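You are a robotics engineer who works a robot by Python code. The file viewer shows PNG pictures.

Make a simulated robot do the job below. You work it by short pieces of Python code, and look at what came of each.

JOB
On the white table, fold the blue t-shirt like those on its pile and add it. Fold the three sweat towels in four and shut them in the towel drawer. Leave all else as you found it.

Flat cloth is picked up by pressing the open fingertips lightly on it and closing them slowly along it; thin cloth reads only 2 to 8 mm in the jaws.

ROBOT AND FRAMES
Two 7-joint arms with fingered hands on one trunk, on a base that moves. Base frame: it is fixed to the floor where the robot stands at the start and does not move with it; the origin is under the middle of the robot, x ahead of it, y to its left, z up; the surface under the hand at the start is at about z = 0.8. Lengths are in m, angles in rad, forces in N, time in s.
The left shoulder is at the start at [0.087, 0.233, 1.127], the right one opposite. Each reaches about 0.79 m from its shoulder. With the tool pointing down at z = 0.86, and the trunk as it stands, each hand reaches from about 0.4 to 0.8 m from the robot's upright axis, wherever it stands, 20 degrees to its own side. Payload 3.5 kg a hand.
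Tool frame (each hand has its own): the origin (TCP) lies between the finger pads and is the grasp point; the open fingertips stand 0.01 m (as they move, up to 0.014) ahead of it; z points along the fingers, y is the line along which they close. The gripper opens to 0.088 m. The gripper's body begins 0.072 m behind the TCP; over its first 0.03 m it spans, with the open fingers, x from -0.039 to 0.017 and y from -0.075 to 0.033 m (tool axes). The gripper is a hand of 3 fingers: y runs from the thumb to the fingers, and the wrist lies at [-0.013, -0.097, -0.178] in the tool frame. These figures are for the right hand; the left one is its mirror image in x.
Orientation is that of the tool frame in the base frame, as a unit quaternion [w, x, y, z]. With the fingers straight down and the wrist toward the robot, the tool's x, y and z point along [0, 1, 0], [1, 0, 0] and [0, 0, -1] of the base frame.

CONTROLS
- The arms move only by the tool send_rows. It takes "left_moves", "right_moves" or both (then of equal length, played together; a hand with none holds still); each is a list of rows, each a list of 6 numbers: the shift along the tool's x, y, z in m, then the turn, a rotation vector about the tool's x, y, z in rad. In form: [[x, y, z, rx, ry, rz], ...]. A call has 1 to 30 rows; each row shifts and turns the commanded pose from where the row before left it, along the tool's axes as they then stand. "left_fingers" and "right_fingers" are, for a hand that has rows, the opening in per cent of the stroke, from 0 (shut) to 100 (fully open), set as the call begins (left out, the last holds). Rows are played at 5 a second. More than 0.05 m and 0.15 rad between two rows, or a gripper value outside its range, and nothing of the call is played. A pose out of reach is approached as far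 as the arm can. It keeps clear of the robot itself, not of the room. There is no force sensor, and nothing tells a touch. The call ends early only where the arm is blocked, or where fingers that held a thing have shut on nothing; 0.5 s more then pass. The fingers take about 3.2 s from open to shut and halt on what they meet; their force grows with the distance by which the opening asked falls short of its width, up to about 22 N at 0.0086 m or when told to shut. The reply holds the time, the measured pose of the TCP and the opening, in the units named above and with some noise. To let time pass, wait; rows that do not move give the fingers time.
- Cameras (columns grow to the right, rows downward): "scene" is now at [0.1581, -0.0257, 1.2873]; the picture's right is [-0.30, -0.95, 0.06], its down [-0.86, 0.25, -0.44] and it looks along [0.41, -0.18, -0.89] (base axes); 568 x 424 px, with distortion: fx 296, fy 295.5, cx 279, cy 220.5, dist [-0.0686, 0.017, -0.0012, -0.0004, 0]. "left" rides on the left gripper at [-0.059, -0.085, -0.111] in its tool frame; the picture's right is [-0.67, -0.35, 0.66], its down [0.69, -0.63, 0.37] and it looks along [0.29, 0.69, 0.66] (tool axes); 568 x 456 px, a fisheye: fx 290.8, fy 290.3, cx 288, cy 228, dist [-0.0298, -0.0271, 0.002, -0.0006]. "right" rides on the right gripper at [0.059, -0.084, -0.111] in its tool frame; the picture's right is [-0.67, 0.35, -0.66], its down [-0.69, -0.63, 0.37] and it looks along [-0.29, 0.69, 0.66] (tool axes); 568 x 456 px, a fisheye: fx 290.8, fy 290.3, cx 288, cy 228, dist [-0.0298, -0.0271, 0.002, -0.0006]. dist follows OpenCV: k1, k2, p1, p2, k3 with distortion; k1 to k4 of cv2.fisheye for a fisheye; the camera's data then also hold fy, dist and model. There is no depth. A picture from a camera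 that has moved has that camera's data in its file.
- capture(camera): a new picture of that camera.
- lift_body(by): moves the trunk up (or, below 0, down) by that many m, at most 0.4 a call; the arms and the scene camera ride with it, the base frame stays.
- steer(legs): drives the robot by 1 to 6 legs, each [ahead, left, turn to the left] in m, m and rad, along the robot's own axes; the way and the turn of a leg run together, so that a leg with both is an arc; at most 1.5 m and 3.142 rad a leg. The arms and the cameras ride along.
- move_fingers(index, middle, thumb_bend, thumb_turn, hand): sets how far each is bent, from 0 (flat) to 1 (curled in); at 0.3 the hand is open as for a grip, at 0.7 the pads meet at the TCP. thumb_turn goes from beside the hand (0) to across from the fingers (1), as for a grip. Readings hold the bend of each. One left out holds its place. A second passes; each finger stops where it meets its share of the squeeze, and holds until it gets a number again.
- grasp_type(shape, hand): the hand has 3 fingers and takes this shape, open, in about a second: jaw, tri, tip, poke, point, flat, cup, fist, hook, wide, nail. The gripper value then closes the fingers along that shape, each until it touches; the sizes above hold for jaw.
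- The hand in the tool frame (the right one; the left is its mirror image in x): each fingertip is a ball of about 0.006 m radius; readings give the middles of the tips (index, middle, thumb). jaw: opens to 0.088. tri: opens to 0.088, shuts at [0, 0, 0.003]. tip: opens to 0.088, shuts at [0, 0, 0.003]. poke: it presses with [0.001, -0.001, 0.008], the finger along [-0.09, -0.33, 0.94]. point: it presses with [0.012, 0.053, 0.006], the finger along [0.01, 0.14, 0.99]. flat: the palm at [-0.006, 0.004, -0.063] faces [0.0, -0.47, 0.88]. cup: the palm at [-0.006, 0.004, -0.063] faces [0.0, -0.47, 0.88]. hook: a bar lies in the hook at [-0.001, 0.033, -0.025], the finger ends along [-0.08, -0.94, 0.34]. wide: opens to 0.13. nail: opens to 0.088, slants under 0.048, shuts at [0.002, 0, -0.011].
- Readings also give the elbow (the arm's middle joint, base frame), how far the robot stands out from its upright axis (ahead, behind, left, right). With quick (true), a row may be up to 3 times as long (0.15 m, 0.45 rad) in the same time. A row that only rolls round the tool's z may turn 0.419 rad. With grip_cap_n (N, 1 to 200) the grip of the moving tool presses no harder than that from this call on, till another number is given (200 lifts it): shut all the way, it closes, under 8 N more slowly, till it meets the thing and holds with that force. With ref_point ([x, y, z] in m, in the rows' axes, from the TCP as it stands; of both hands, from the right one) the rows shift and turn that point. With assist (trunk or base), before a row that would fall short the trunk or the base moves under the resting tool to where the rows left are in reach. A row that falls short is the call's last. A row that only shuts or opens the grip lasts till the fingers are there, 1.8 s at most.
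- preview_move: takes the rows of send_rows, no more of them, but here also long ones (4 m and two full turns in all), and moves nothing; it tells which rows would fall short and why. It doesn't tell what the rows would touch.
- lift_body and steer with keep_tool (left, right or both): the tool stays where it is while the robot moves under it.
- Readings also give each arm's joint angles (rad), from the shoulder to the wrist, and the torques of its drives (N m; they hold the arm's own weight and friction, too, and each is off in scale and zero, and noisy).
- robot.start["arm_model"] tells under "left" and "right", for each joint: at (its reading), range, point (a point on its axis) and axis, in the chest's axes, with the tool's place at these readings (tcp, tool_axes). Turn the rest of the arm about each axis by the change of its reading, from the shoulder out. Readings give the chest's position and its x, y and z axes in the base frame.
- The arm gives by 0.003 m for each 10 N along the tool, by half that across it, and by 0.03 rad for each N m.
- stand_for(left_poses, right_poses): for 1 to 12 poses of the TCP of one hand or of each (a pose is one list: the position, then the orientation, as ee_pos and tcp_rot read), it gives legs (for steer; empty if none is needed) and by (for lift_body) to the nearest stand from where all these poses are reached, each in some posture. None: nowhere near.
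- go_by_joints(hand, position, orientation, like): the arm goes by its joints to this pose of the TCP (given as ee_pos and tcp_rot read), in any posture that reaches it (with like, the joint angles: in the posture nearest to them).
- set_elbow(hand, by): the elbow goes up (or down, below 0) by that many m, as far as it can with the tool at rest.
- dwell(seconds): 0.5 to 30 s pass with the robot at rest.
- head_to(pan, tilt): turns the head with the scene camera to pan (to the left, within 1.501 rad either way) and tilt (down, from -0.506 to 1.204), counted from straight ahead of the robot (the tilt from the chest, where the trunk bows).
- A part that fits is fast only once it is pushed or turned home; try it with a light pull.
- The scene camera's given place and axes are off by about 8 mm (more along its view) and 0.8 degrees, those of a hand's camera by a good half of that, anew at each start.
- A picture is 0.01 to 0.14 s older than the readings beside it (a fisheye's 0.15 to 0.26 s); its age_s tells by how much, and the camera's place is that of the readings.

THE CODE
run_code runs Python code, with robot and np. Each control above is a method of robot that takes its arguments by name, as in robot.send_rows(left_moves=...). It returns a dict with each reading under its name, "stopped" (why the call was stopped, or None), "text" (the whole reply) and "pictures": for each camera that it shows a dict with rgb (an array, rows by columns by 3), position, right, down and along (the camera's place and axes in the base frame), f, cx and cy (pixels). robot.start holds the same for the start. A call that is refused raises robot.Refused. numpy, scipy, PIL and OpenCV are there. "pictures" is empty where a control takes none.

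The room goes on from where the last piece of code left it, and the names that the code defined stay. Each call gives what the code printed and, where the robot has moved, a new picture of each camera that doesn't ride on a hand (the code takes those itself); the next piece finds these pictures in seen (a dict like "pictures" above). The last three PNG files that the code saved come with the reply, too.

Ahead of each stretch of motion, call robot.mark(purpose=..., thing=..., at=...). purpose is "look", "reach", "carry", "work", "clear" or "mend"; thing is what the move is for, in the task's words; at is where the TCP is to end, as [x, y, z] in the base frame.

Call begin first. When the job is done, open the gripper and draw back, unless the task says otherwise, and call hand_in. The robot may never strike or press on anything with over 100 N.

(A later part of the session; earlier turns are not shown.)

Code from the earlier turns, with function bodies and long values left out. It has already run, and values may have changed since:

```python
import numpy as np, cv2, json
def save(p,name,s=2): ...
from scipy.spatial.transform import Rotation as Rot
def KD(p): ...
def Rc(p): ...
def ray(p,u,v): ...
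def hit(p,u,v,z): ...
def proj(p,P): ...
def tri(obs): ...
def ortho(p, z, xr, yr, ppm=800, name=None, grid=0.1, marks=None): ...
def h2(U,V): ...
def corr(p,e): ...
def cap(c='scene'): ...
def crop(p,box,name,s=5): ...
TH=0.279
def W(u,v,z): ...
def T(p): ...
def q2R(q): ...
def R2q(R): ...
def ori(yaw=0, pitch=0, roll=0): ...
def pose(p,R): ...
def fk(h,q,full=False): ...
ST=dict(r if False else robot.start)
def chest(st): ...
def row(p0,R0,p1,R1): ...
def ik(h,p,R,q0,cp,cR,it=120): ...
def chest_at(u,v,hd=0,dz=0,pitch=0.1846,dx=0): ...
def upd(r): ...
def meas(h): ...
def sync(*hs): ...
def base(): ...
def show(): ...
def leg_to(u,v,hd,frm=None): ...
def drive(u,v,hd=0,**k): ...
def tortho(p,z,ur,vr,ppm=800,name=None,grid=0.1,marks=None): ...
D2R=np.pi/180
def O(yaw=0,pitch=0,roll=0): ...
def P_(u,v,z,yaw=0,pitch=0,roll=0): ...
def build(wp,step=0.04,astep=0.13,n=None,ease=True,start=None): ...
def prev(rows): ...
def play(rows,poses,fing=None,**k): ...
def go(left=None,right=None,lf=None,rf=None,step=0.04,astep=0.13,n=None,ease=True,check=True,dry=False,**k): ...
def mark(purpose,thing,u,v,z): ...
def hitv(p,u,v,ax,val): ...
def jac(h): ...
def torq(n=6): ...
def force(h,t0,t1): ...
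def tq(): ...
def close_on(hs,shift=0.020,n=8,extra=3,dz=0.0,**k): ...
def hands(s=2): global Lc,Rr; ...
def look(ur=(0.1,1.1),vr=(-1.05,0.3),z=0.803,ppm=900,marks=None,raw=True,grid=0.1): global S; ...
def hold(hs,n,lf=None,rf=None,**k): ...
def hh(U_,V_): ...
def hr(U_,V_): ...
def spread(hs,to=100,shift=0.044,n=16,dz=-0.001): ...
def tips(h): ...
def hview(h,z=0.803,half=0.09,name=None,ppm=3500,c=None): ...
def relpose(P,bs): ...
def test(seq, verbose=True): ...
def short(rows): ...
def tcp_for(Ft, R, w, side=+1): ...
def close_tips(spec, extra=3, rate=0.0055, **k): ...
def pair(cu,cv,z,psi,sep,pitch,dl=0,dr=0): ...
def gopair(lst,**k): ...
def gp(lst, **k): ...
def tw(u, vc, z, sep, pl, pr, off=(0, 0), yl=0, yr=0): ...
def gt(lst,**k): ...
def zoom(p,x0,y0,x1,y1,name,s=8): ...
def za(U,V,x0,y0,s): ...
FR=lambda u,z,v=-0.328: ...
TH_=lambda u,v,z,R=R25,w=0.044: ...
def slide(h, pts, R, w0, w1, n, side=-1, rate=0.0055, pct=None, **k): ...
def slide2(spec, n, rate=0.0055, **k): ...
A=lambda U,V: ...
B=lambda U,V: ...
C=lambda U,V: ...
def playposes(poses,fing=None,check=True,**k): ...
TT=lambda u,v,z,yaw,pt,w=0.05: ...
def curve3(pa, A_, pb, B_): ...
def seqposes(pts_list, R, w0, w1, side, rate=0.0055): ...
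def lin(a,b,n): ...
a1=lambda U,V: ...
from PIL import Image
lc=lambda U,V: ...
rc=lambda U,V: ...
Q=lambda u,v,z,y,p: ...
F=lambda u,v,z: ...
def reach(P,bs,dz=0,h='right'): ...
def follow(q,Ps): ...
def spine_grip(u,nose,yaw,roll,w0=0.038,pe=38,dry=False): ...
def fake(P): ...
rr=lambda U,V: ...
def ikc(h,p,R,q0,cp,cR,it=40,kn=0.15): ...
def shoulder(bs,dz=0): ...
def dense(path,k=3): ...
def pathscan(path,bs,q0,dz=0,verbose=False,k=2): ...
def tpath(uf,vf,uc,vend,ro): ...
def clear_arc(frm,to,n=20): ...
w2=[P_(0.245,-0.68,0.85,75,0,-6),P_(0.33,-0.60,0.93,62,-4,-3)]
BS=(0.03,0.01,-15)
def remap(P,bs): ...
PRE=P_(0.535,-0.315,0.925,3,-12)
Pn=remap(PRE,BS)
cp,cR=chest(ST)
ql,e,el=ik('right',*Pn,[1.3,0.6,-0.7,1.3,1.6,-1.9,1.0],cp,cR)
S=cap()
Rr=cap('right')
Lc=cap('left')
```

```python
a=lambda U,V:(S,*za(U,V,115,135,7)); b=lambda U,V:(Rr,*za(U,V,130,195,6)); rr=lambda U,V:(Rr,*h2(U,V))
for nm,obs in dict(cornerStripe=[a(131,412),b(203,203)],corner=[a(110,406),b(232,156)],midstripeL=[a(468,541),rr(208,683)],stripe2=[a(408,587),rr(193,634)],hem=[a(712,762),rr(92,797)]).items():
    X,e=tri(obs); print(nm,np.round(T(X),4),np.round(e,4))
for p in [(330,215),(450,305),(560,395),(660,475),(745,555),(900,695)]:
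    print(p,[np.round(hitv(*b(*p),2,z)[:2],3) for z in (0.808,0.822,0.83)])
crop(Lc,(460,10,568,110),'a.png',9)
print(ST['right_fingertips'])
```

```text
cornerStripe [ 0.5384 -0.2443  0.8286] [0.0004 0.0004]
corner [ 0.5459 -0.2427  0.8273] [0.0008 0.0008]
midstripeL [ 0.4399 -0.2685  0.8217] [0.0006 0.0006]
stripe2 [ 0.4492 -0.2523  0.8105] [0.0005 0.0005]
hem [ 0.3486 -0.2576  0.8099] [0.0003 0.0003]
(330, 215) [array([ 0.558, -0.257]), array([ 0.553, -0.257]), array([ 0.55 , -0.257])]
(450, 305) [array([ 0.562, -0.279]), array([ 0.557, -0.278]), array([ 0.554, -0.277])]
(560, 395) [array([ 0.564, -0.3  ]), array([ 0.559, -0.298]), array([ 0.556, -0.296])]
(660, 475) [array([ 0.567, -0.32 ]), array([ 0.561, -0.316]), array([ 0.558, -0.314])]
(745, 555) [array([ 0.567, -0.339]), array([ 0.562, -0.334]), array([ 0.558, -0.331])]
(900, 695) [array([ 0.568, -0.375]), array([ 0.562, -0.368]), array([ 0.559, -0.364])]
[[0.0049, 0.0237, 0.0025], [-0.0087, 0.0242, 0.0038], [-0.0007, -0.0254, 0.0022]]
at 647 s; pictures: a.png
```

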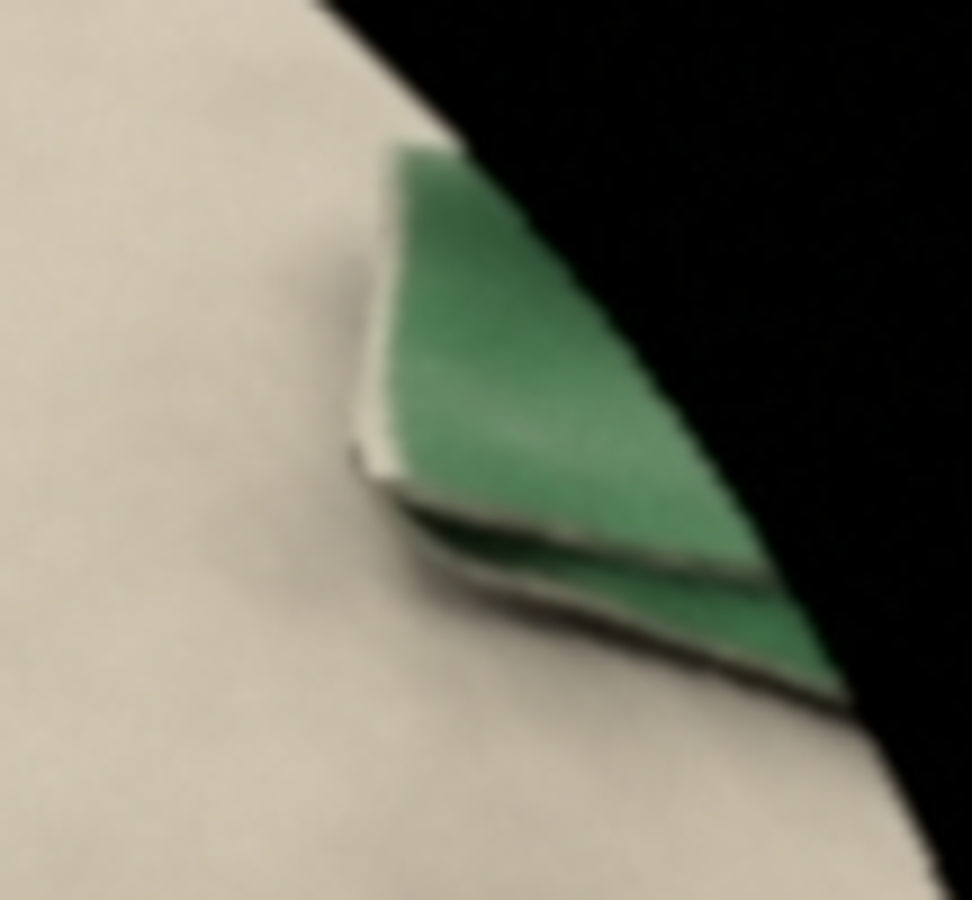

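```python
p0,R0=meas('right')
def toolview(pic,xt=0.005,yr=(-0.09,0.08),zr=(-0.12,0.02),ppm=6000,name='a.png',h='right'):
    p0,R0=meas(h); ys=np.arange(yr[0],yr[1],1/ppm); zs=np.arange(zr[0],zr[1],1/ppm); Y,Z=np.meshgrid(ys,zs)
    X=p0+np.stack([np.full_like(Y,xt),Y,Z],-1).reshape(-1,3)@R0.T
    uv=np.array(proj(pic,X)); uv=uv if uv.shape[-1]==2 else uv.T
    import cv2
    im=cv2.remap(pic['rgb'],uv[:,0].reshape(Y.shape).astype('f4'),uv[:,1].reshape(Y.shape).astype('f4'),cv2.INTER_CUBIC)
    from PIL import ImageDraw
    I=Image.fromarray(im); d=ImageDraw.Draw(I)
    for y in np.arange(-0.08,0.081,0.02): d.line([((y-yr[0])*ppm,0),((y-yr[0])*ppm,I.height)],fill='red'); d.text(((y-yr[0])*ppm+2,2),'%.2f'%y,fill='blue')
    for z in np.arange(-0.12,0.021,0.02): d.line([(0,(z-zr[0])*ppm),(I.width,(z-zr[0])*ppm)],fill='red'); d.text((2,(z-zr[0])*ppm+2),'%.2f'%z,fill='blue')
    I.save(name)
toolview(S,name='a.png'); toolview(Rr,name='b.png')
```

```text
at 647 s; pictures: a.png, b.png
```

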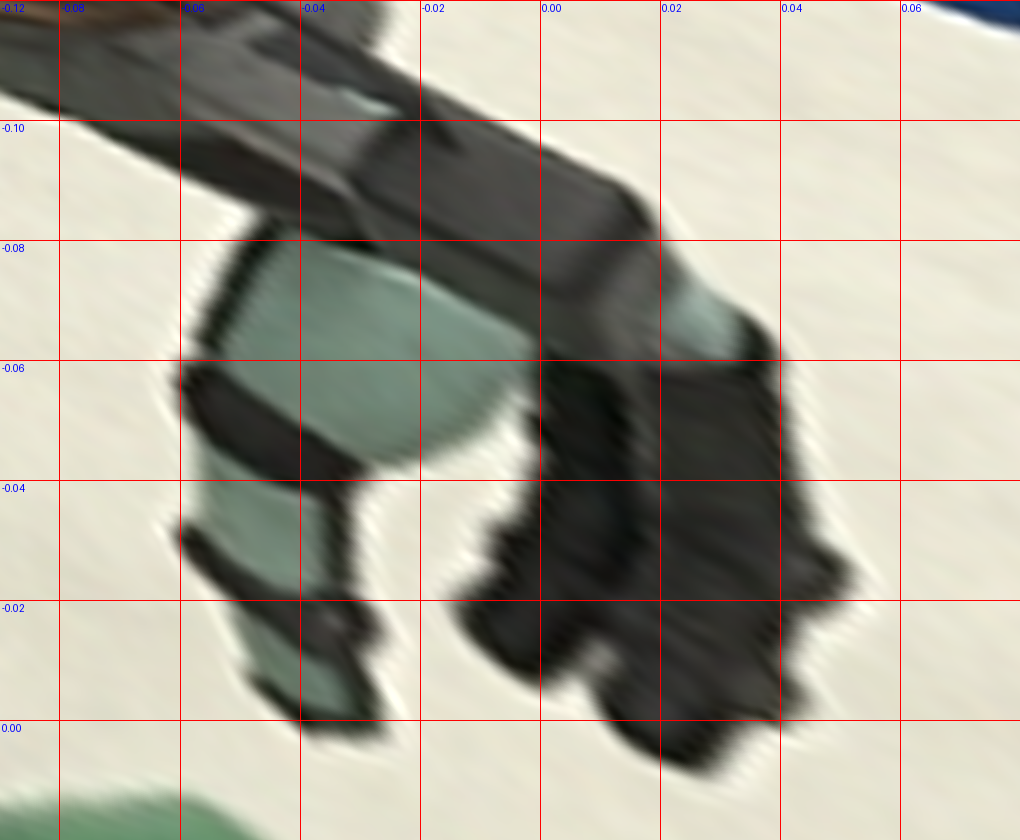

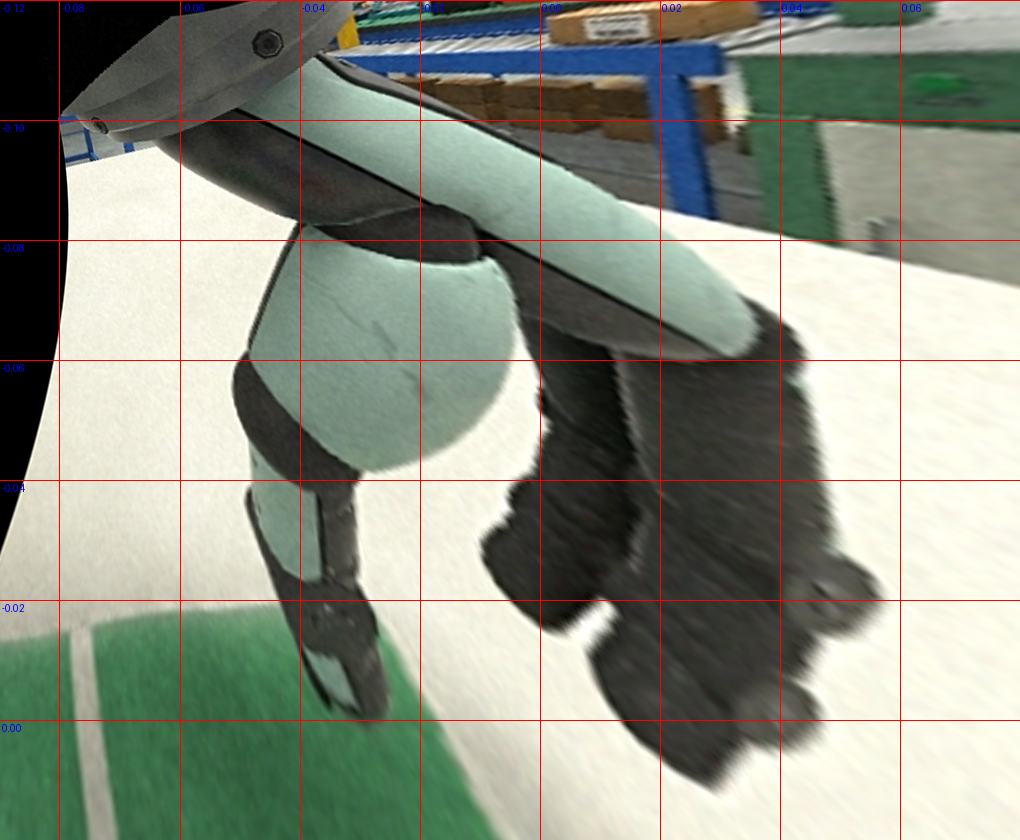

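```python
def end_grip_plan(nose,yaw,roll=-4,w0=0.054,s0=0.016,zt=0.8066,dh=0.0158,pmax=30):
    d=np.array([np.cos(yaw*D2R),np.sin(yaw*D2R)]); tp=lambda s,z:(nose[0]+d[0]*s,nose[1]+d[1]*s,z)
    p0_=np.degrees(np.arcsin(dh/(w0+0.012))); R0=O(yaw,-p0_,roll)
    down=[tcp_for(tp(s0+0.004,zt+0.035),R0,w0,+1),tcp_for(tp(s0,zt),R0,w0,+1)]
    st=s0-(w0+0.012)*np.cos(p0_*D2R); PR=[]
    for i in range(13):
        w=max(0.0055,w0-0.0055*(i+1)); p=min(pmax,np.degrees(np.arcsin(min(1,dh/(w+0.012)))))
        zz=zt+dh+max(0,i-7)*0.001
        PR.append(tcp_for(tp(st,zz),O(yaw,-p,roll),w,-1))
    return down,PR
down,PR=end_grip_plan((0.567,-0.314),5)
if go(right=down+PR[-1:],dry=True):
    mark('reach','green sweat towel',*T(PR[-1][0]))
    r=go(right=down[:1],rf=0.054/0.088*100,step=0.03); t0=tq()
    Rr=cap('right'); tortho(Rr,0.81,(0.48,0.62),(-0.40,-0.23),5000,'b.png',0.02,marks=tips('right'))
    r=go(right=down[1:],step=0.012); print(force('right',t0,tq()).round(1))
    show(); print(np.round(tips('right'),4)); Rr=cap('right'); save(Rr,'r.png'); S=cap(); crop(S,(115,115,275,255),'a.png',7)
```

```text
7 every row is in reach
[-1.  -0.6  2. ]
t 650.2 base [0.028 0.013] -0.258 chest [0.055 0.008 1.115] pitch 0.183
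  left [0.5058 0.1353 1.0003] cmd [0.5068 0.1357 0.9997] w 0.0403 z [-0. -0. -1.] y [ 0.97 -0.26 -0.  ] elb [0.38 0.44 1.08] q [ 0.89  1.3  -0.32  2.43  1.83 -2.07  1.83]
  right [ 0.5518 -0.3154  0.8183] cmd [ 0.5517 -0.3151  0.8174] w 0.0529 z [-0.23 -0.09 -0.97] y [ 0.97  0.08 -0.24] elb [ 0.23 -0.43  0.98] q [ 1.03  0.74 -0.72  1.5   1.36 -1.65  0.88]
[[ 0.5827 -0.3084  0.807 ]
 [ 0.5839 -0.3213  0.8069]
 [ 0.5192 -0.3185  0.8245]]
at 650 s; pictures: scene, b.png, r.png, a.png
```

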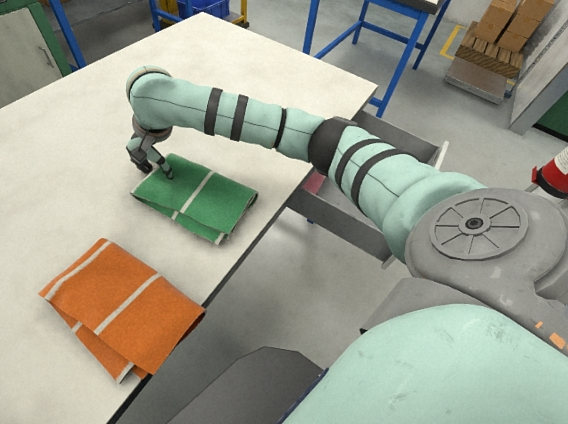

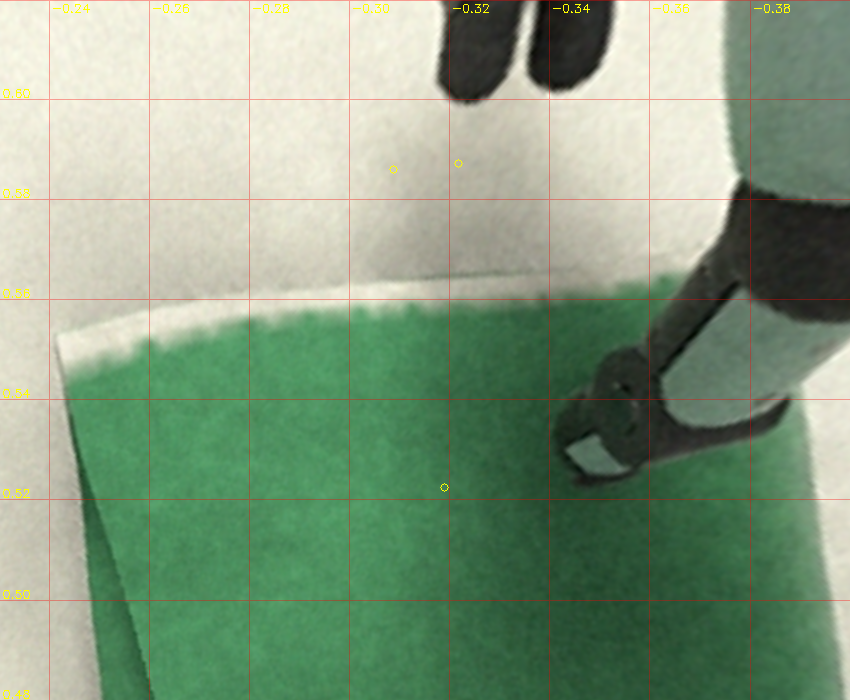

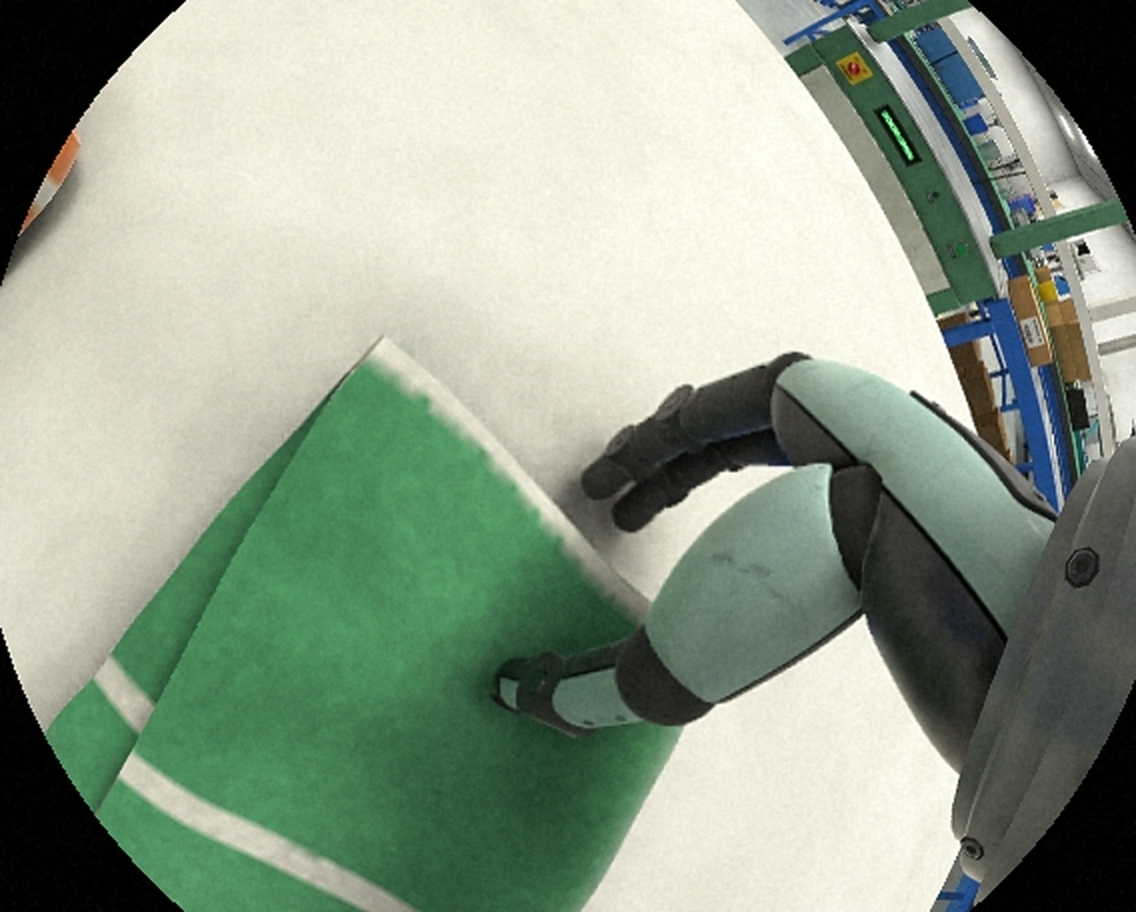

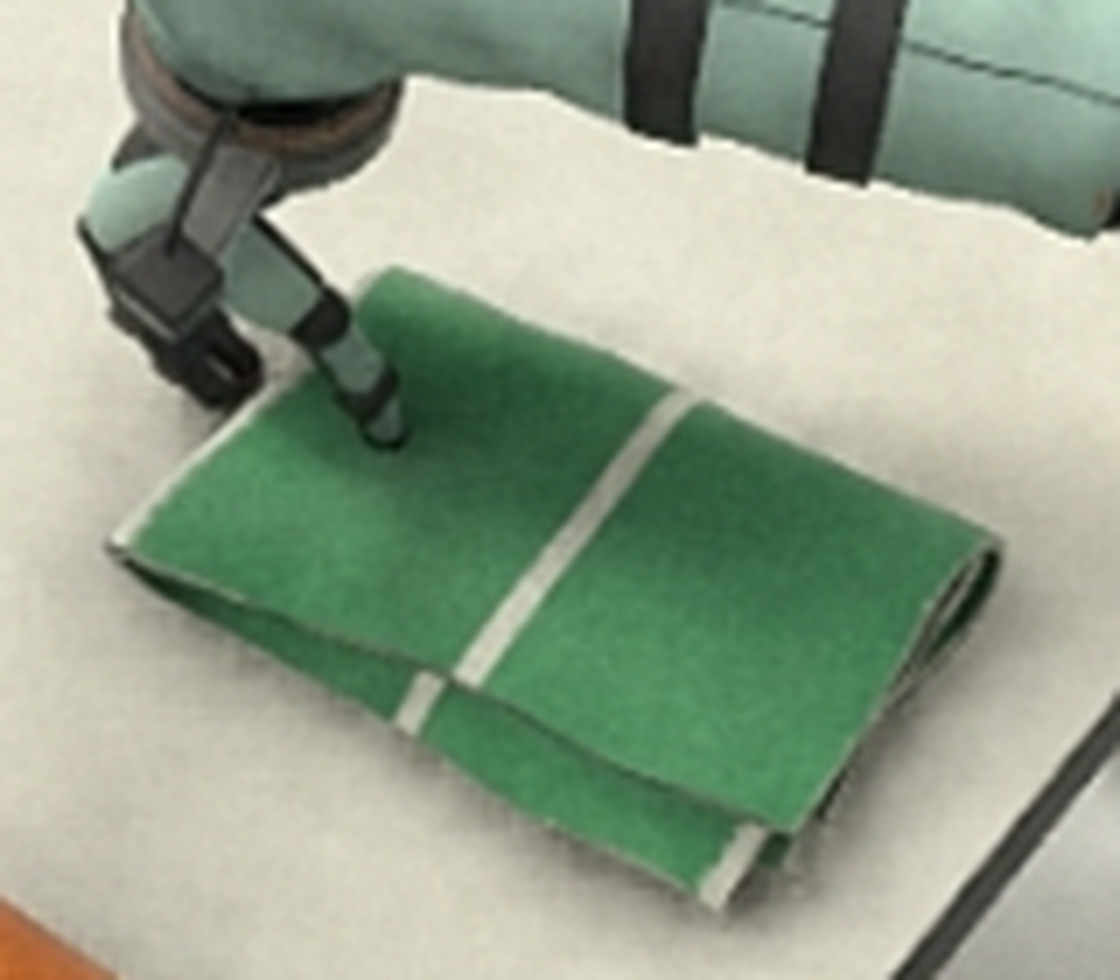

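```python
down,PR=end_grip_plan((0.567,-0.314),5,zt=0.8058,dh=0.0148)
r=playposes({'right':PR},{'right':0},grip_cap_n=14)
print(force('right',t0,tq()).round(1)); print(ST['right_gripper_width'],ST['right_fingertips'])
show(); print(np.round(tips('right'),4)); Rr=cap('right'); save(Rr,'r.png'); S=cap(); crop(S,(115,115,275,255),'a.png',7)
Lc=cap('left'); crop(Lc,(440,0,568,110),'b.png',8)
```

```text
[-0.7 -0.3  0. ]
0.0 [[0.0074, 0.0012, 0.0025], [-0.0059, 0.0034, 0.0043], [0.0004, -0.0157, 0.0044]]
t 653.1 base [0.028 0.013] -0.258 chest [0.056 0.008 1.115] pitch 0.184
  left [0.506  0.1354 1.0002] cmd [0.5068 0.1357 0.9997] w 0.0403 z [-0. -0. -1.] y [ 0.97 -0.26 -0.  ] elb [0.38 0.44 1.08] q [ 0.89  1.3  -0.32  2.43  1.83 -2.07  1.83]
  right [ 0.5278 -0.3179  0.8246] cmd [ 0.5279 -0.3172  0.8238] w 0.0 z [-0.49 -0.11 -0.86] y [ 0.86  0.08 -0.5 ] elb [ 0.26 -0.42  1.01] q [ 1.16  0.7  -0.8   1.34  1.67 -1.94  0.95]
[[ 0.5267 -0.3108  0.8214]
 [ 0.5293 -0.324   0.8195]
 [ 0.512  -0.3192  0.8286]]
at 653 s; pictures: scene, r.png, a.png, b.png
```

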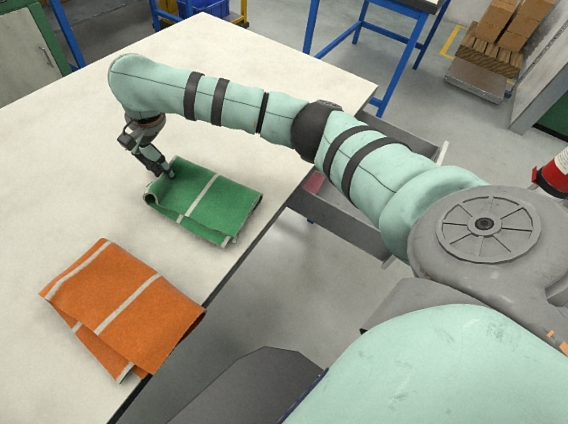

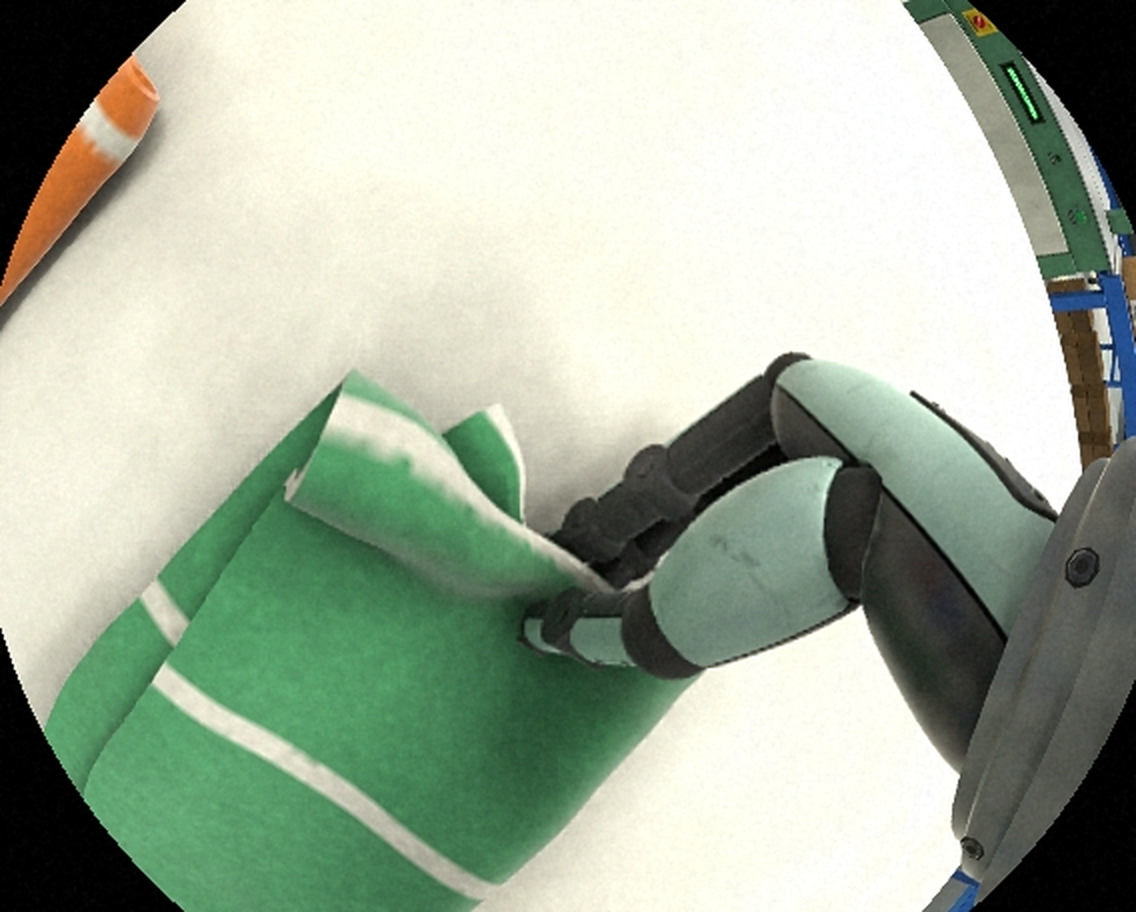

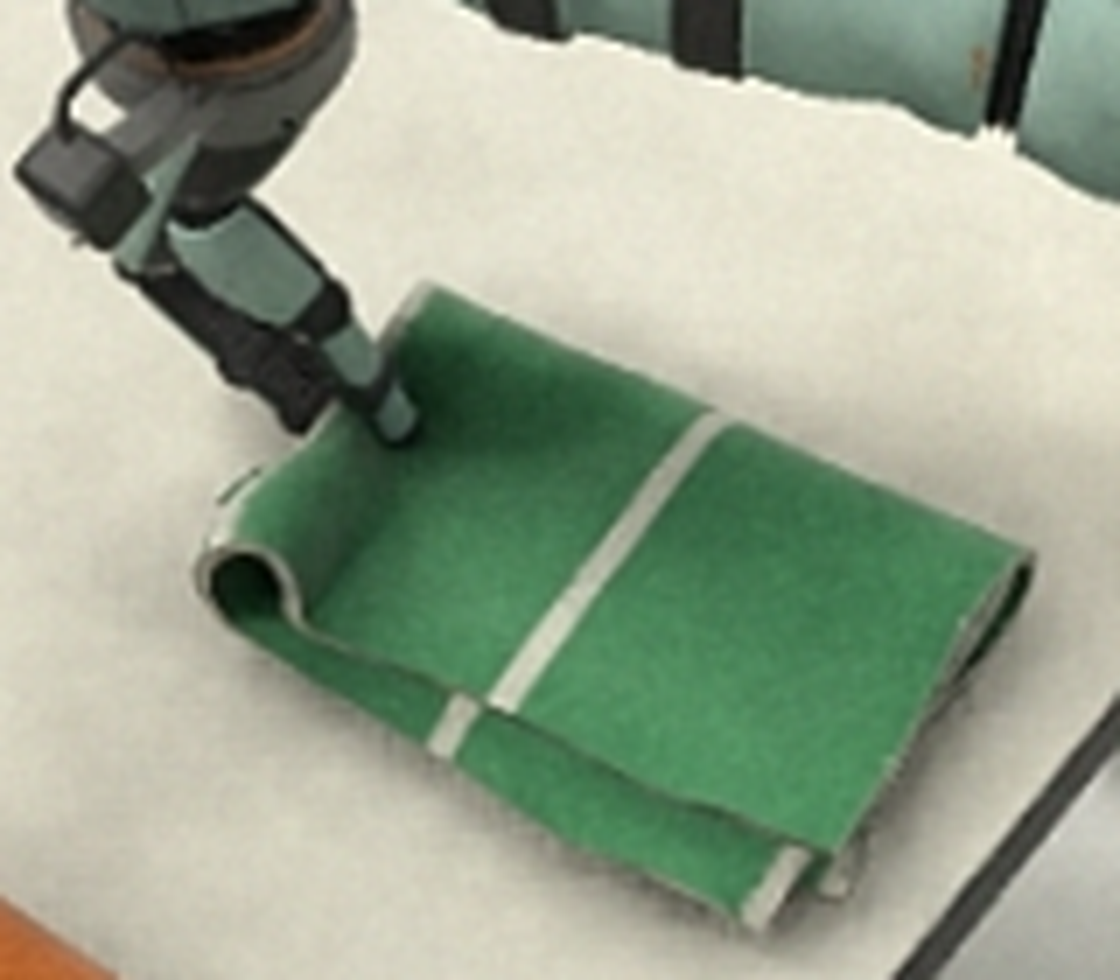

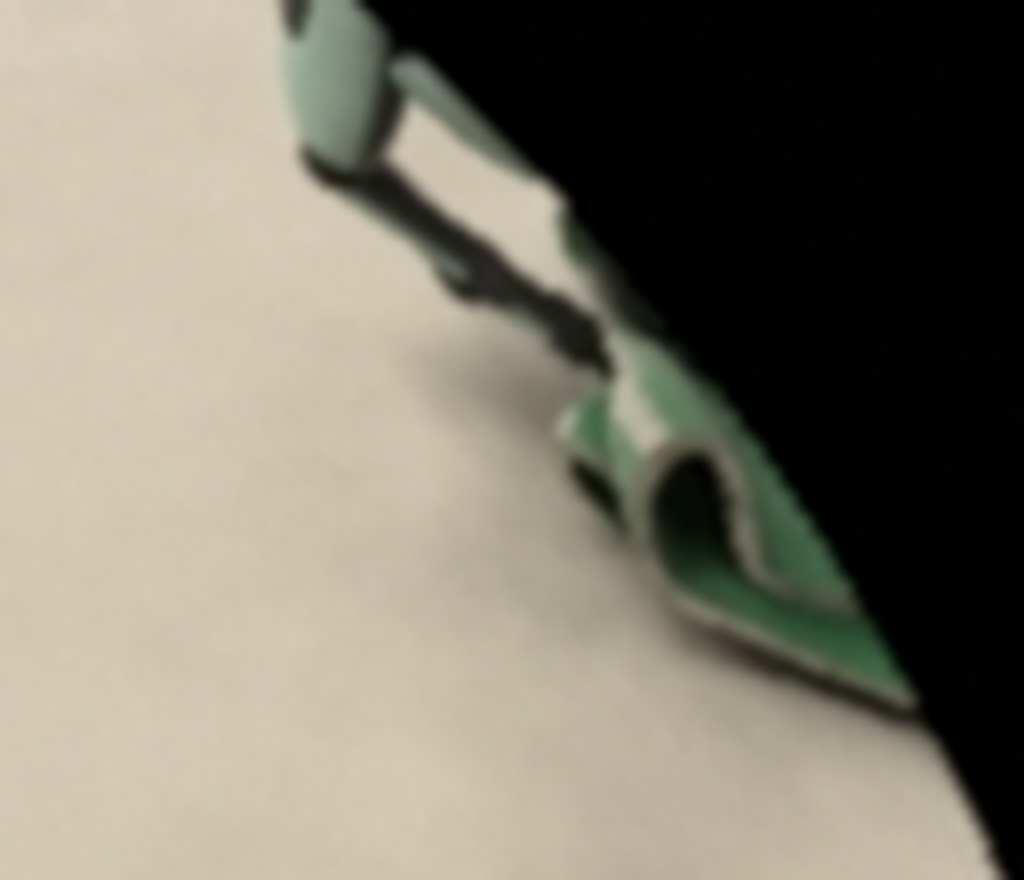

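```python
crop(Rr,(200,170,360,330),'c.png',6)
mark('carry','green sweat towel',0.21,-0.765,0.675)
r=go(right=[P_(0.533,-0.317,0.865,5,-30,-3)],step=0.015)
print(ST['right_gripper_width'],ST['right_fingertips'])
Rr=cap('right'); save(Rr,'r.png'); S=cap(); crop(S,(115,105,275,255),'a.png',7)
Lc=cap('left'); crop(Lc,(440,0,568,110),'b.png',8)
```

```text
0.0 [[0.0088, 0.001, 0.0032], [-0.0072, 0.0033, 0.0054], [0.0004, -0.0157, 0.0044]]
at 655 s; pictures: scene, r.png, a.png, b.png
```

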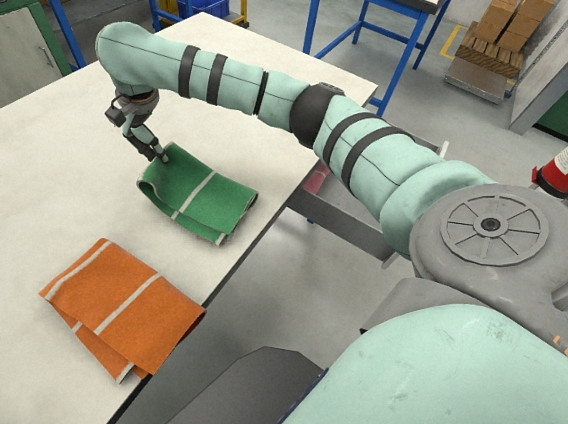

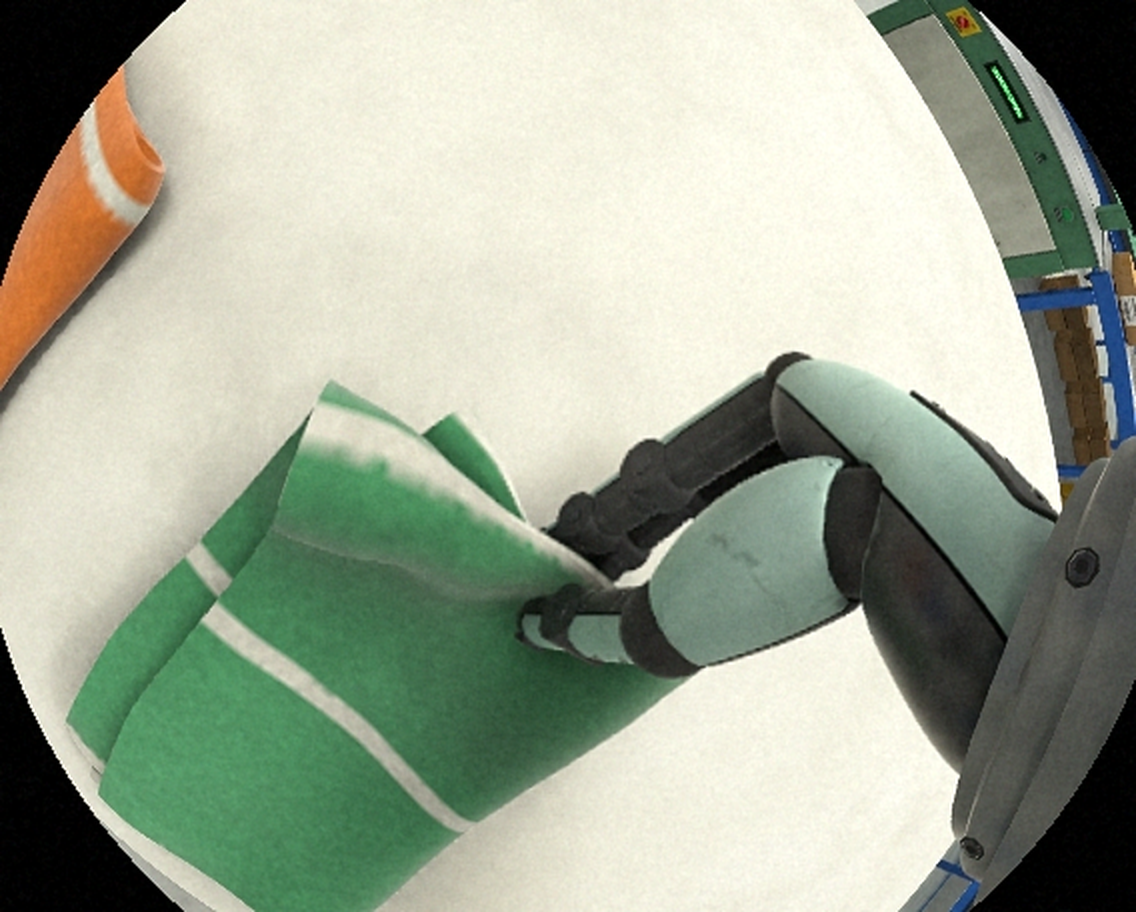

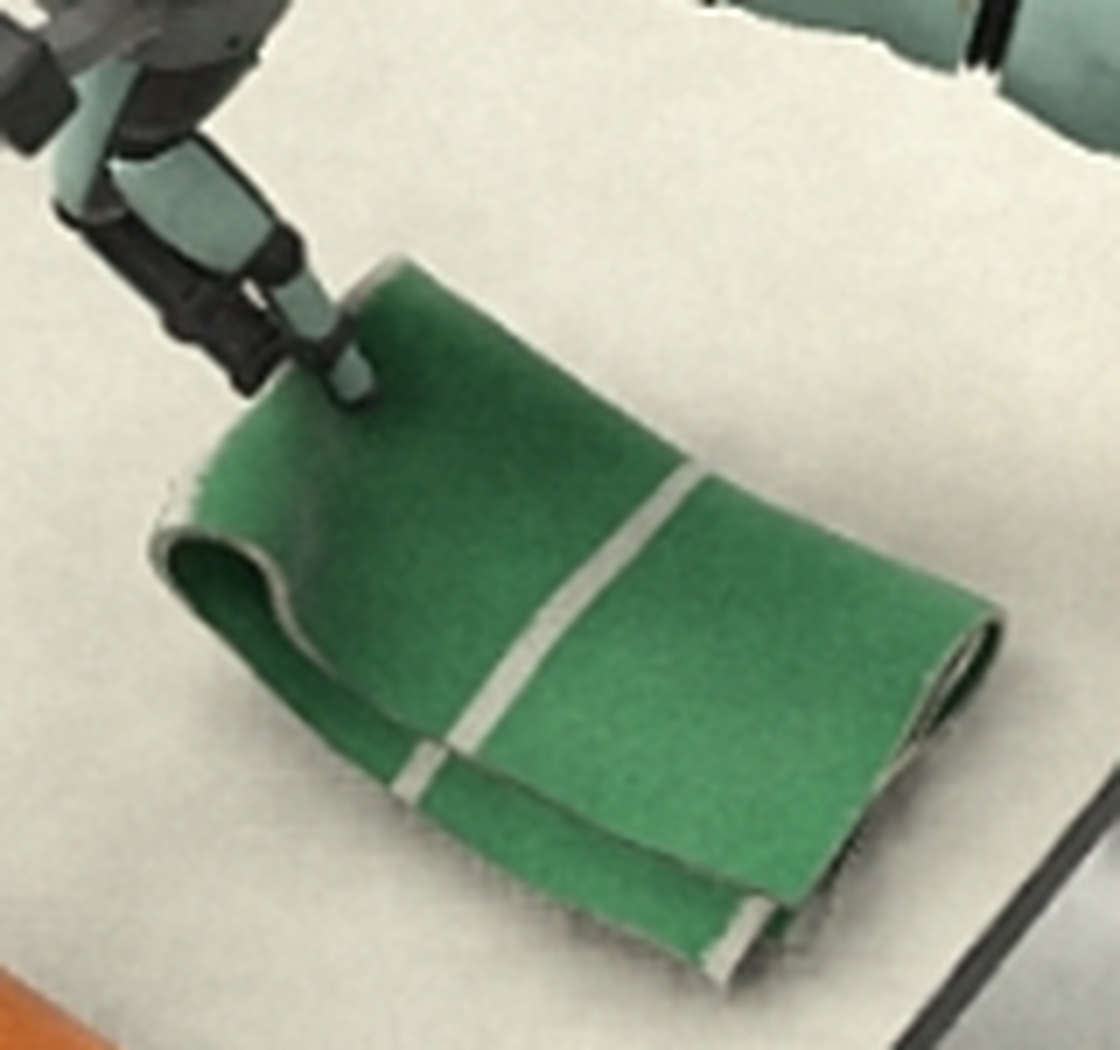

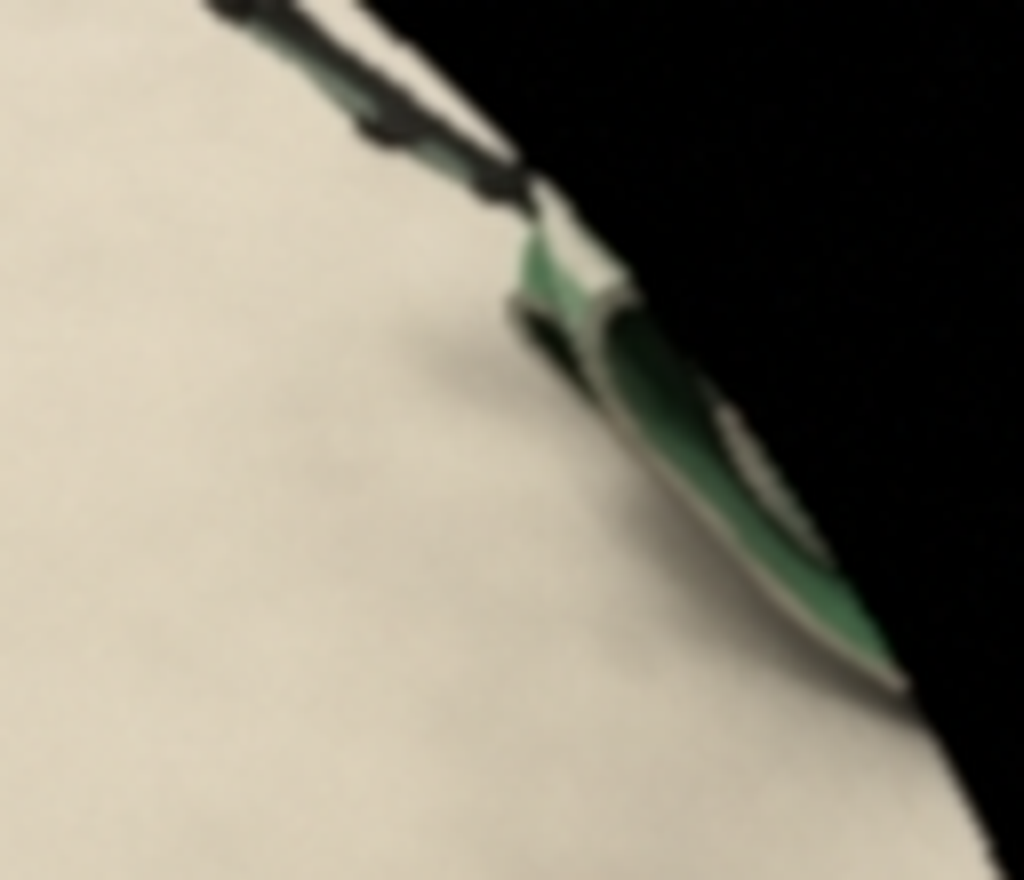

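```python
l=lambda U,V:(Lc,*za(U,V,440,0,8)); rr=lambda U,V:(Rr,*h2(U,V))
X,e=tri([l(508,305),rr(457,413)]); print(T(X).round(4),e, np.round(tips('right'),4))
crop(Rr,(200,180,340,320),'c.png',7)
```

```text
[ 0.5353 -0.2689  0.866 ] [0.0007680336056025795, 0.0007680336056024932] [[ 0.5316 -0.3093  0.862 ]
 [ 0.5343 -0.3252  0.8597]
 [ 0.5176 -0.319   0.8697]]
at 655 s; pictures: c.png
```

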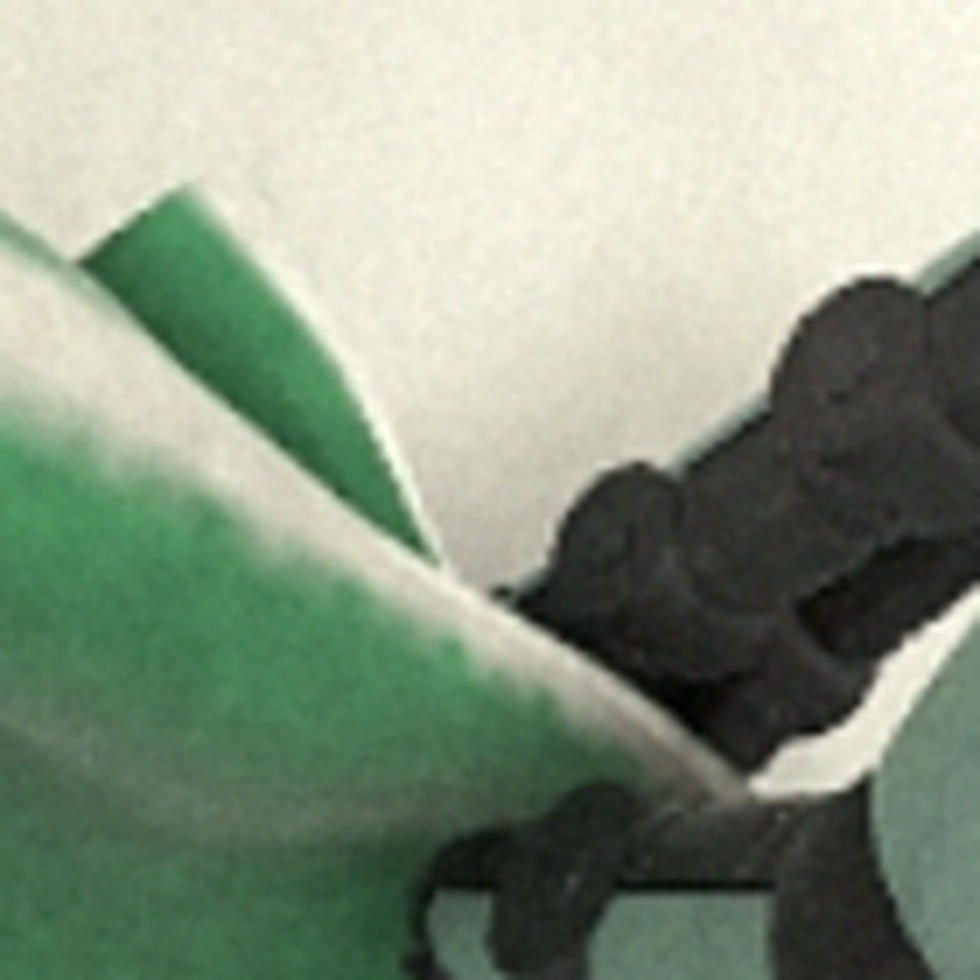

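```python
up=[P_(0.515,-0.318,0.93,4,-27,-2),P_(0.47,-0.325,1.0,-2,-22),P_(0.41,-0.345,1.035,-18,-20)]
UG=0.20
sw=[P_(0.31,-0.385,1.03,-50,-24),P_(UG+0.03,-0.455,0.975,-78,-30,3),P_(UG,-0.485,0.905,-90,-33,6)]
cb=[P_(UG,-0.56,0.845,-90,-30,6),P_(UG,-0.65,0.775,-90,-27,6),P_(UG,-0.765,0.68,-90,-22,6)]
if go(right=up+sw+cb,dry=True):
    r=go(right=up,step=0.022)
print(ST['right_gripper_width'],ST['right_fingertips']); show()
Rr=cap('right'); save(Rr,'r.png'); S=cap(); save(S,'s.png')
Lc=cap('left'); crop(Lc,(400,0,568,130),'b.png',6)
```

```text
28 every row is in reach
0.0 [[0.0088, 0.001, 0.0032], [-0.0072, 0.0033, 0.0054], [0.0002, -0.0156, 0.0042]]
t 657.6 base [0.028 0.013] -0.258 chest [0.055 0.008 1.115] pitch 0.183
  left [0.506  0.1349 1.0001] cmd [0.5068 0.1357 0.9997] w 0.0403 z [-0. -0. -1.] y [ 0.97 -0.26 -0.  ] elb [0.38 0.44 1.08] q [ 0.89  1.3  -0.32  2.43  1.83 -2.07  1.83]
  right [ 0.4099 -0.3466  1.0355] cmd [ 0.41  -0.345  1.035] w 0.0 z [-0.32  0.11 -0.94] y [ 0.9  -0.29 -0.34] elb [ 0.16 -0.52  1.15] q [ 1.36  1.35 -0.73  2.02  2.25 -2.1   1.74]
at 659 s; pictures: scene, r.png, s.png, b.png
```

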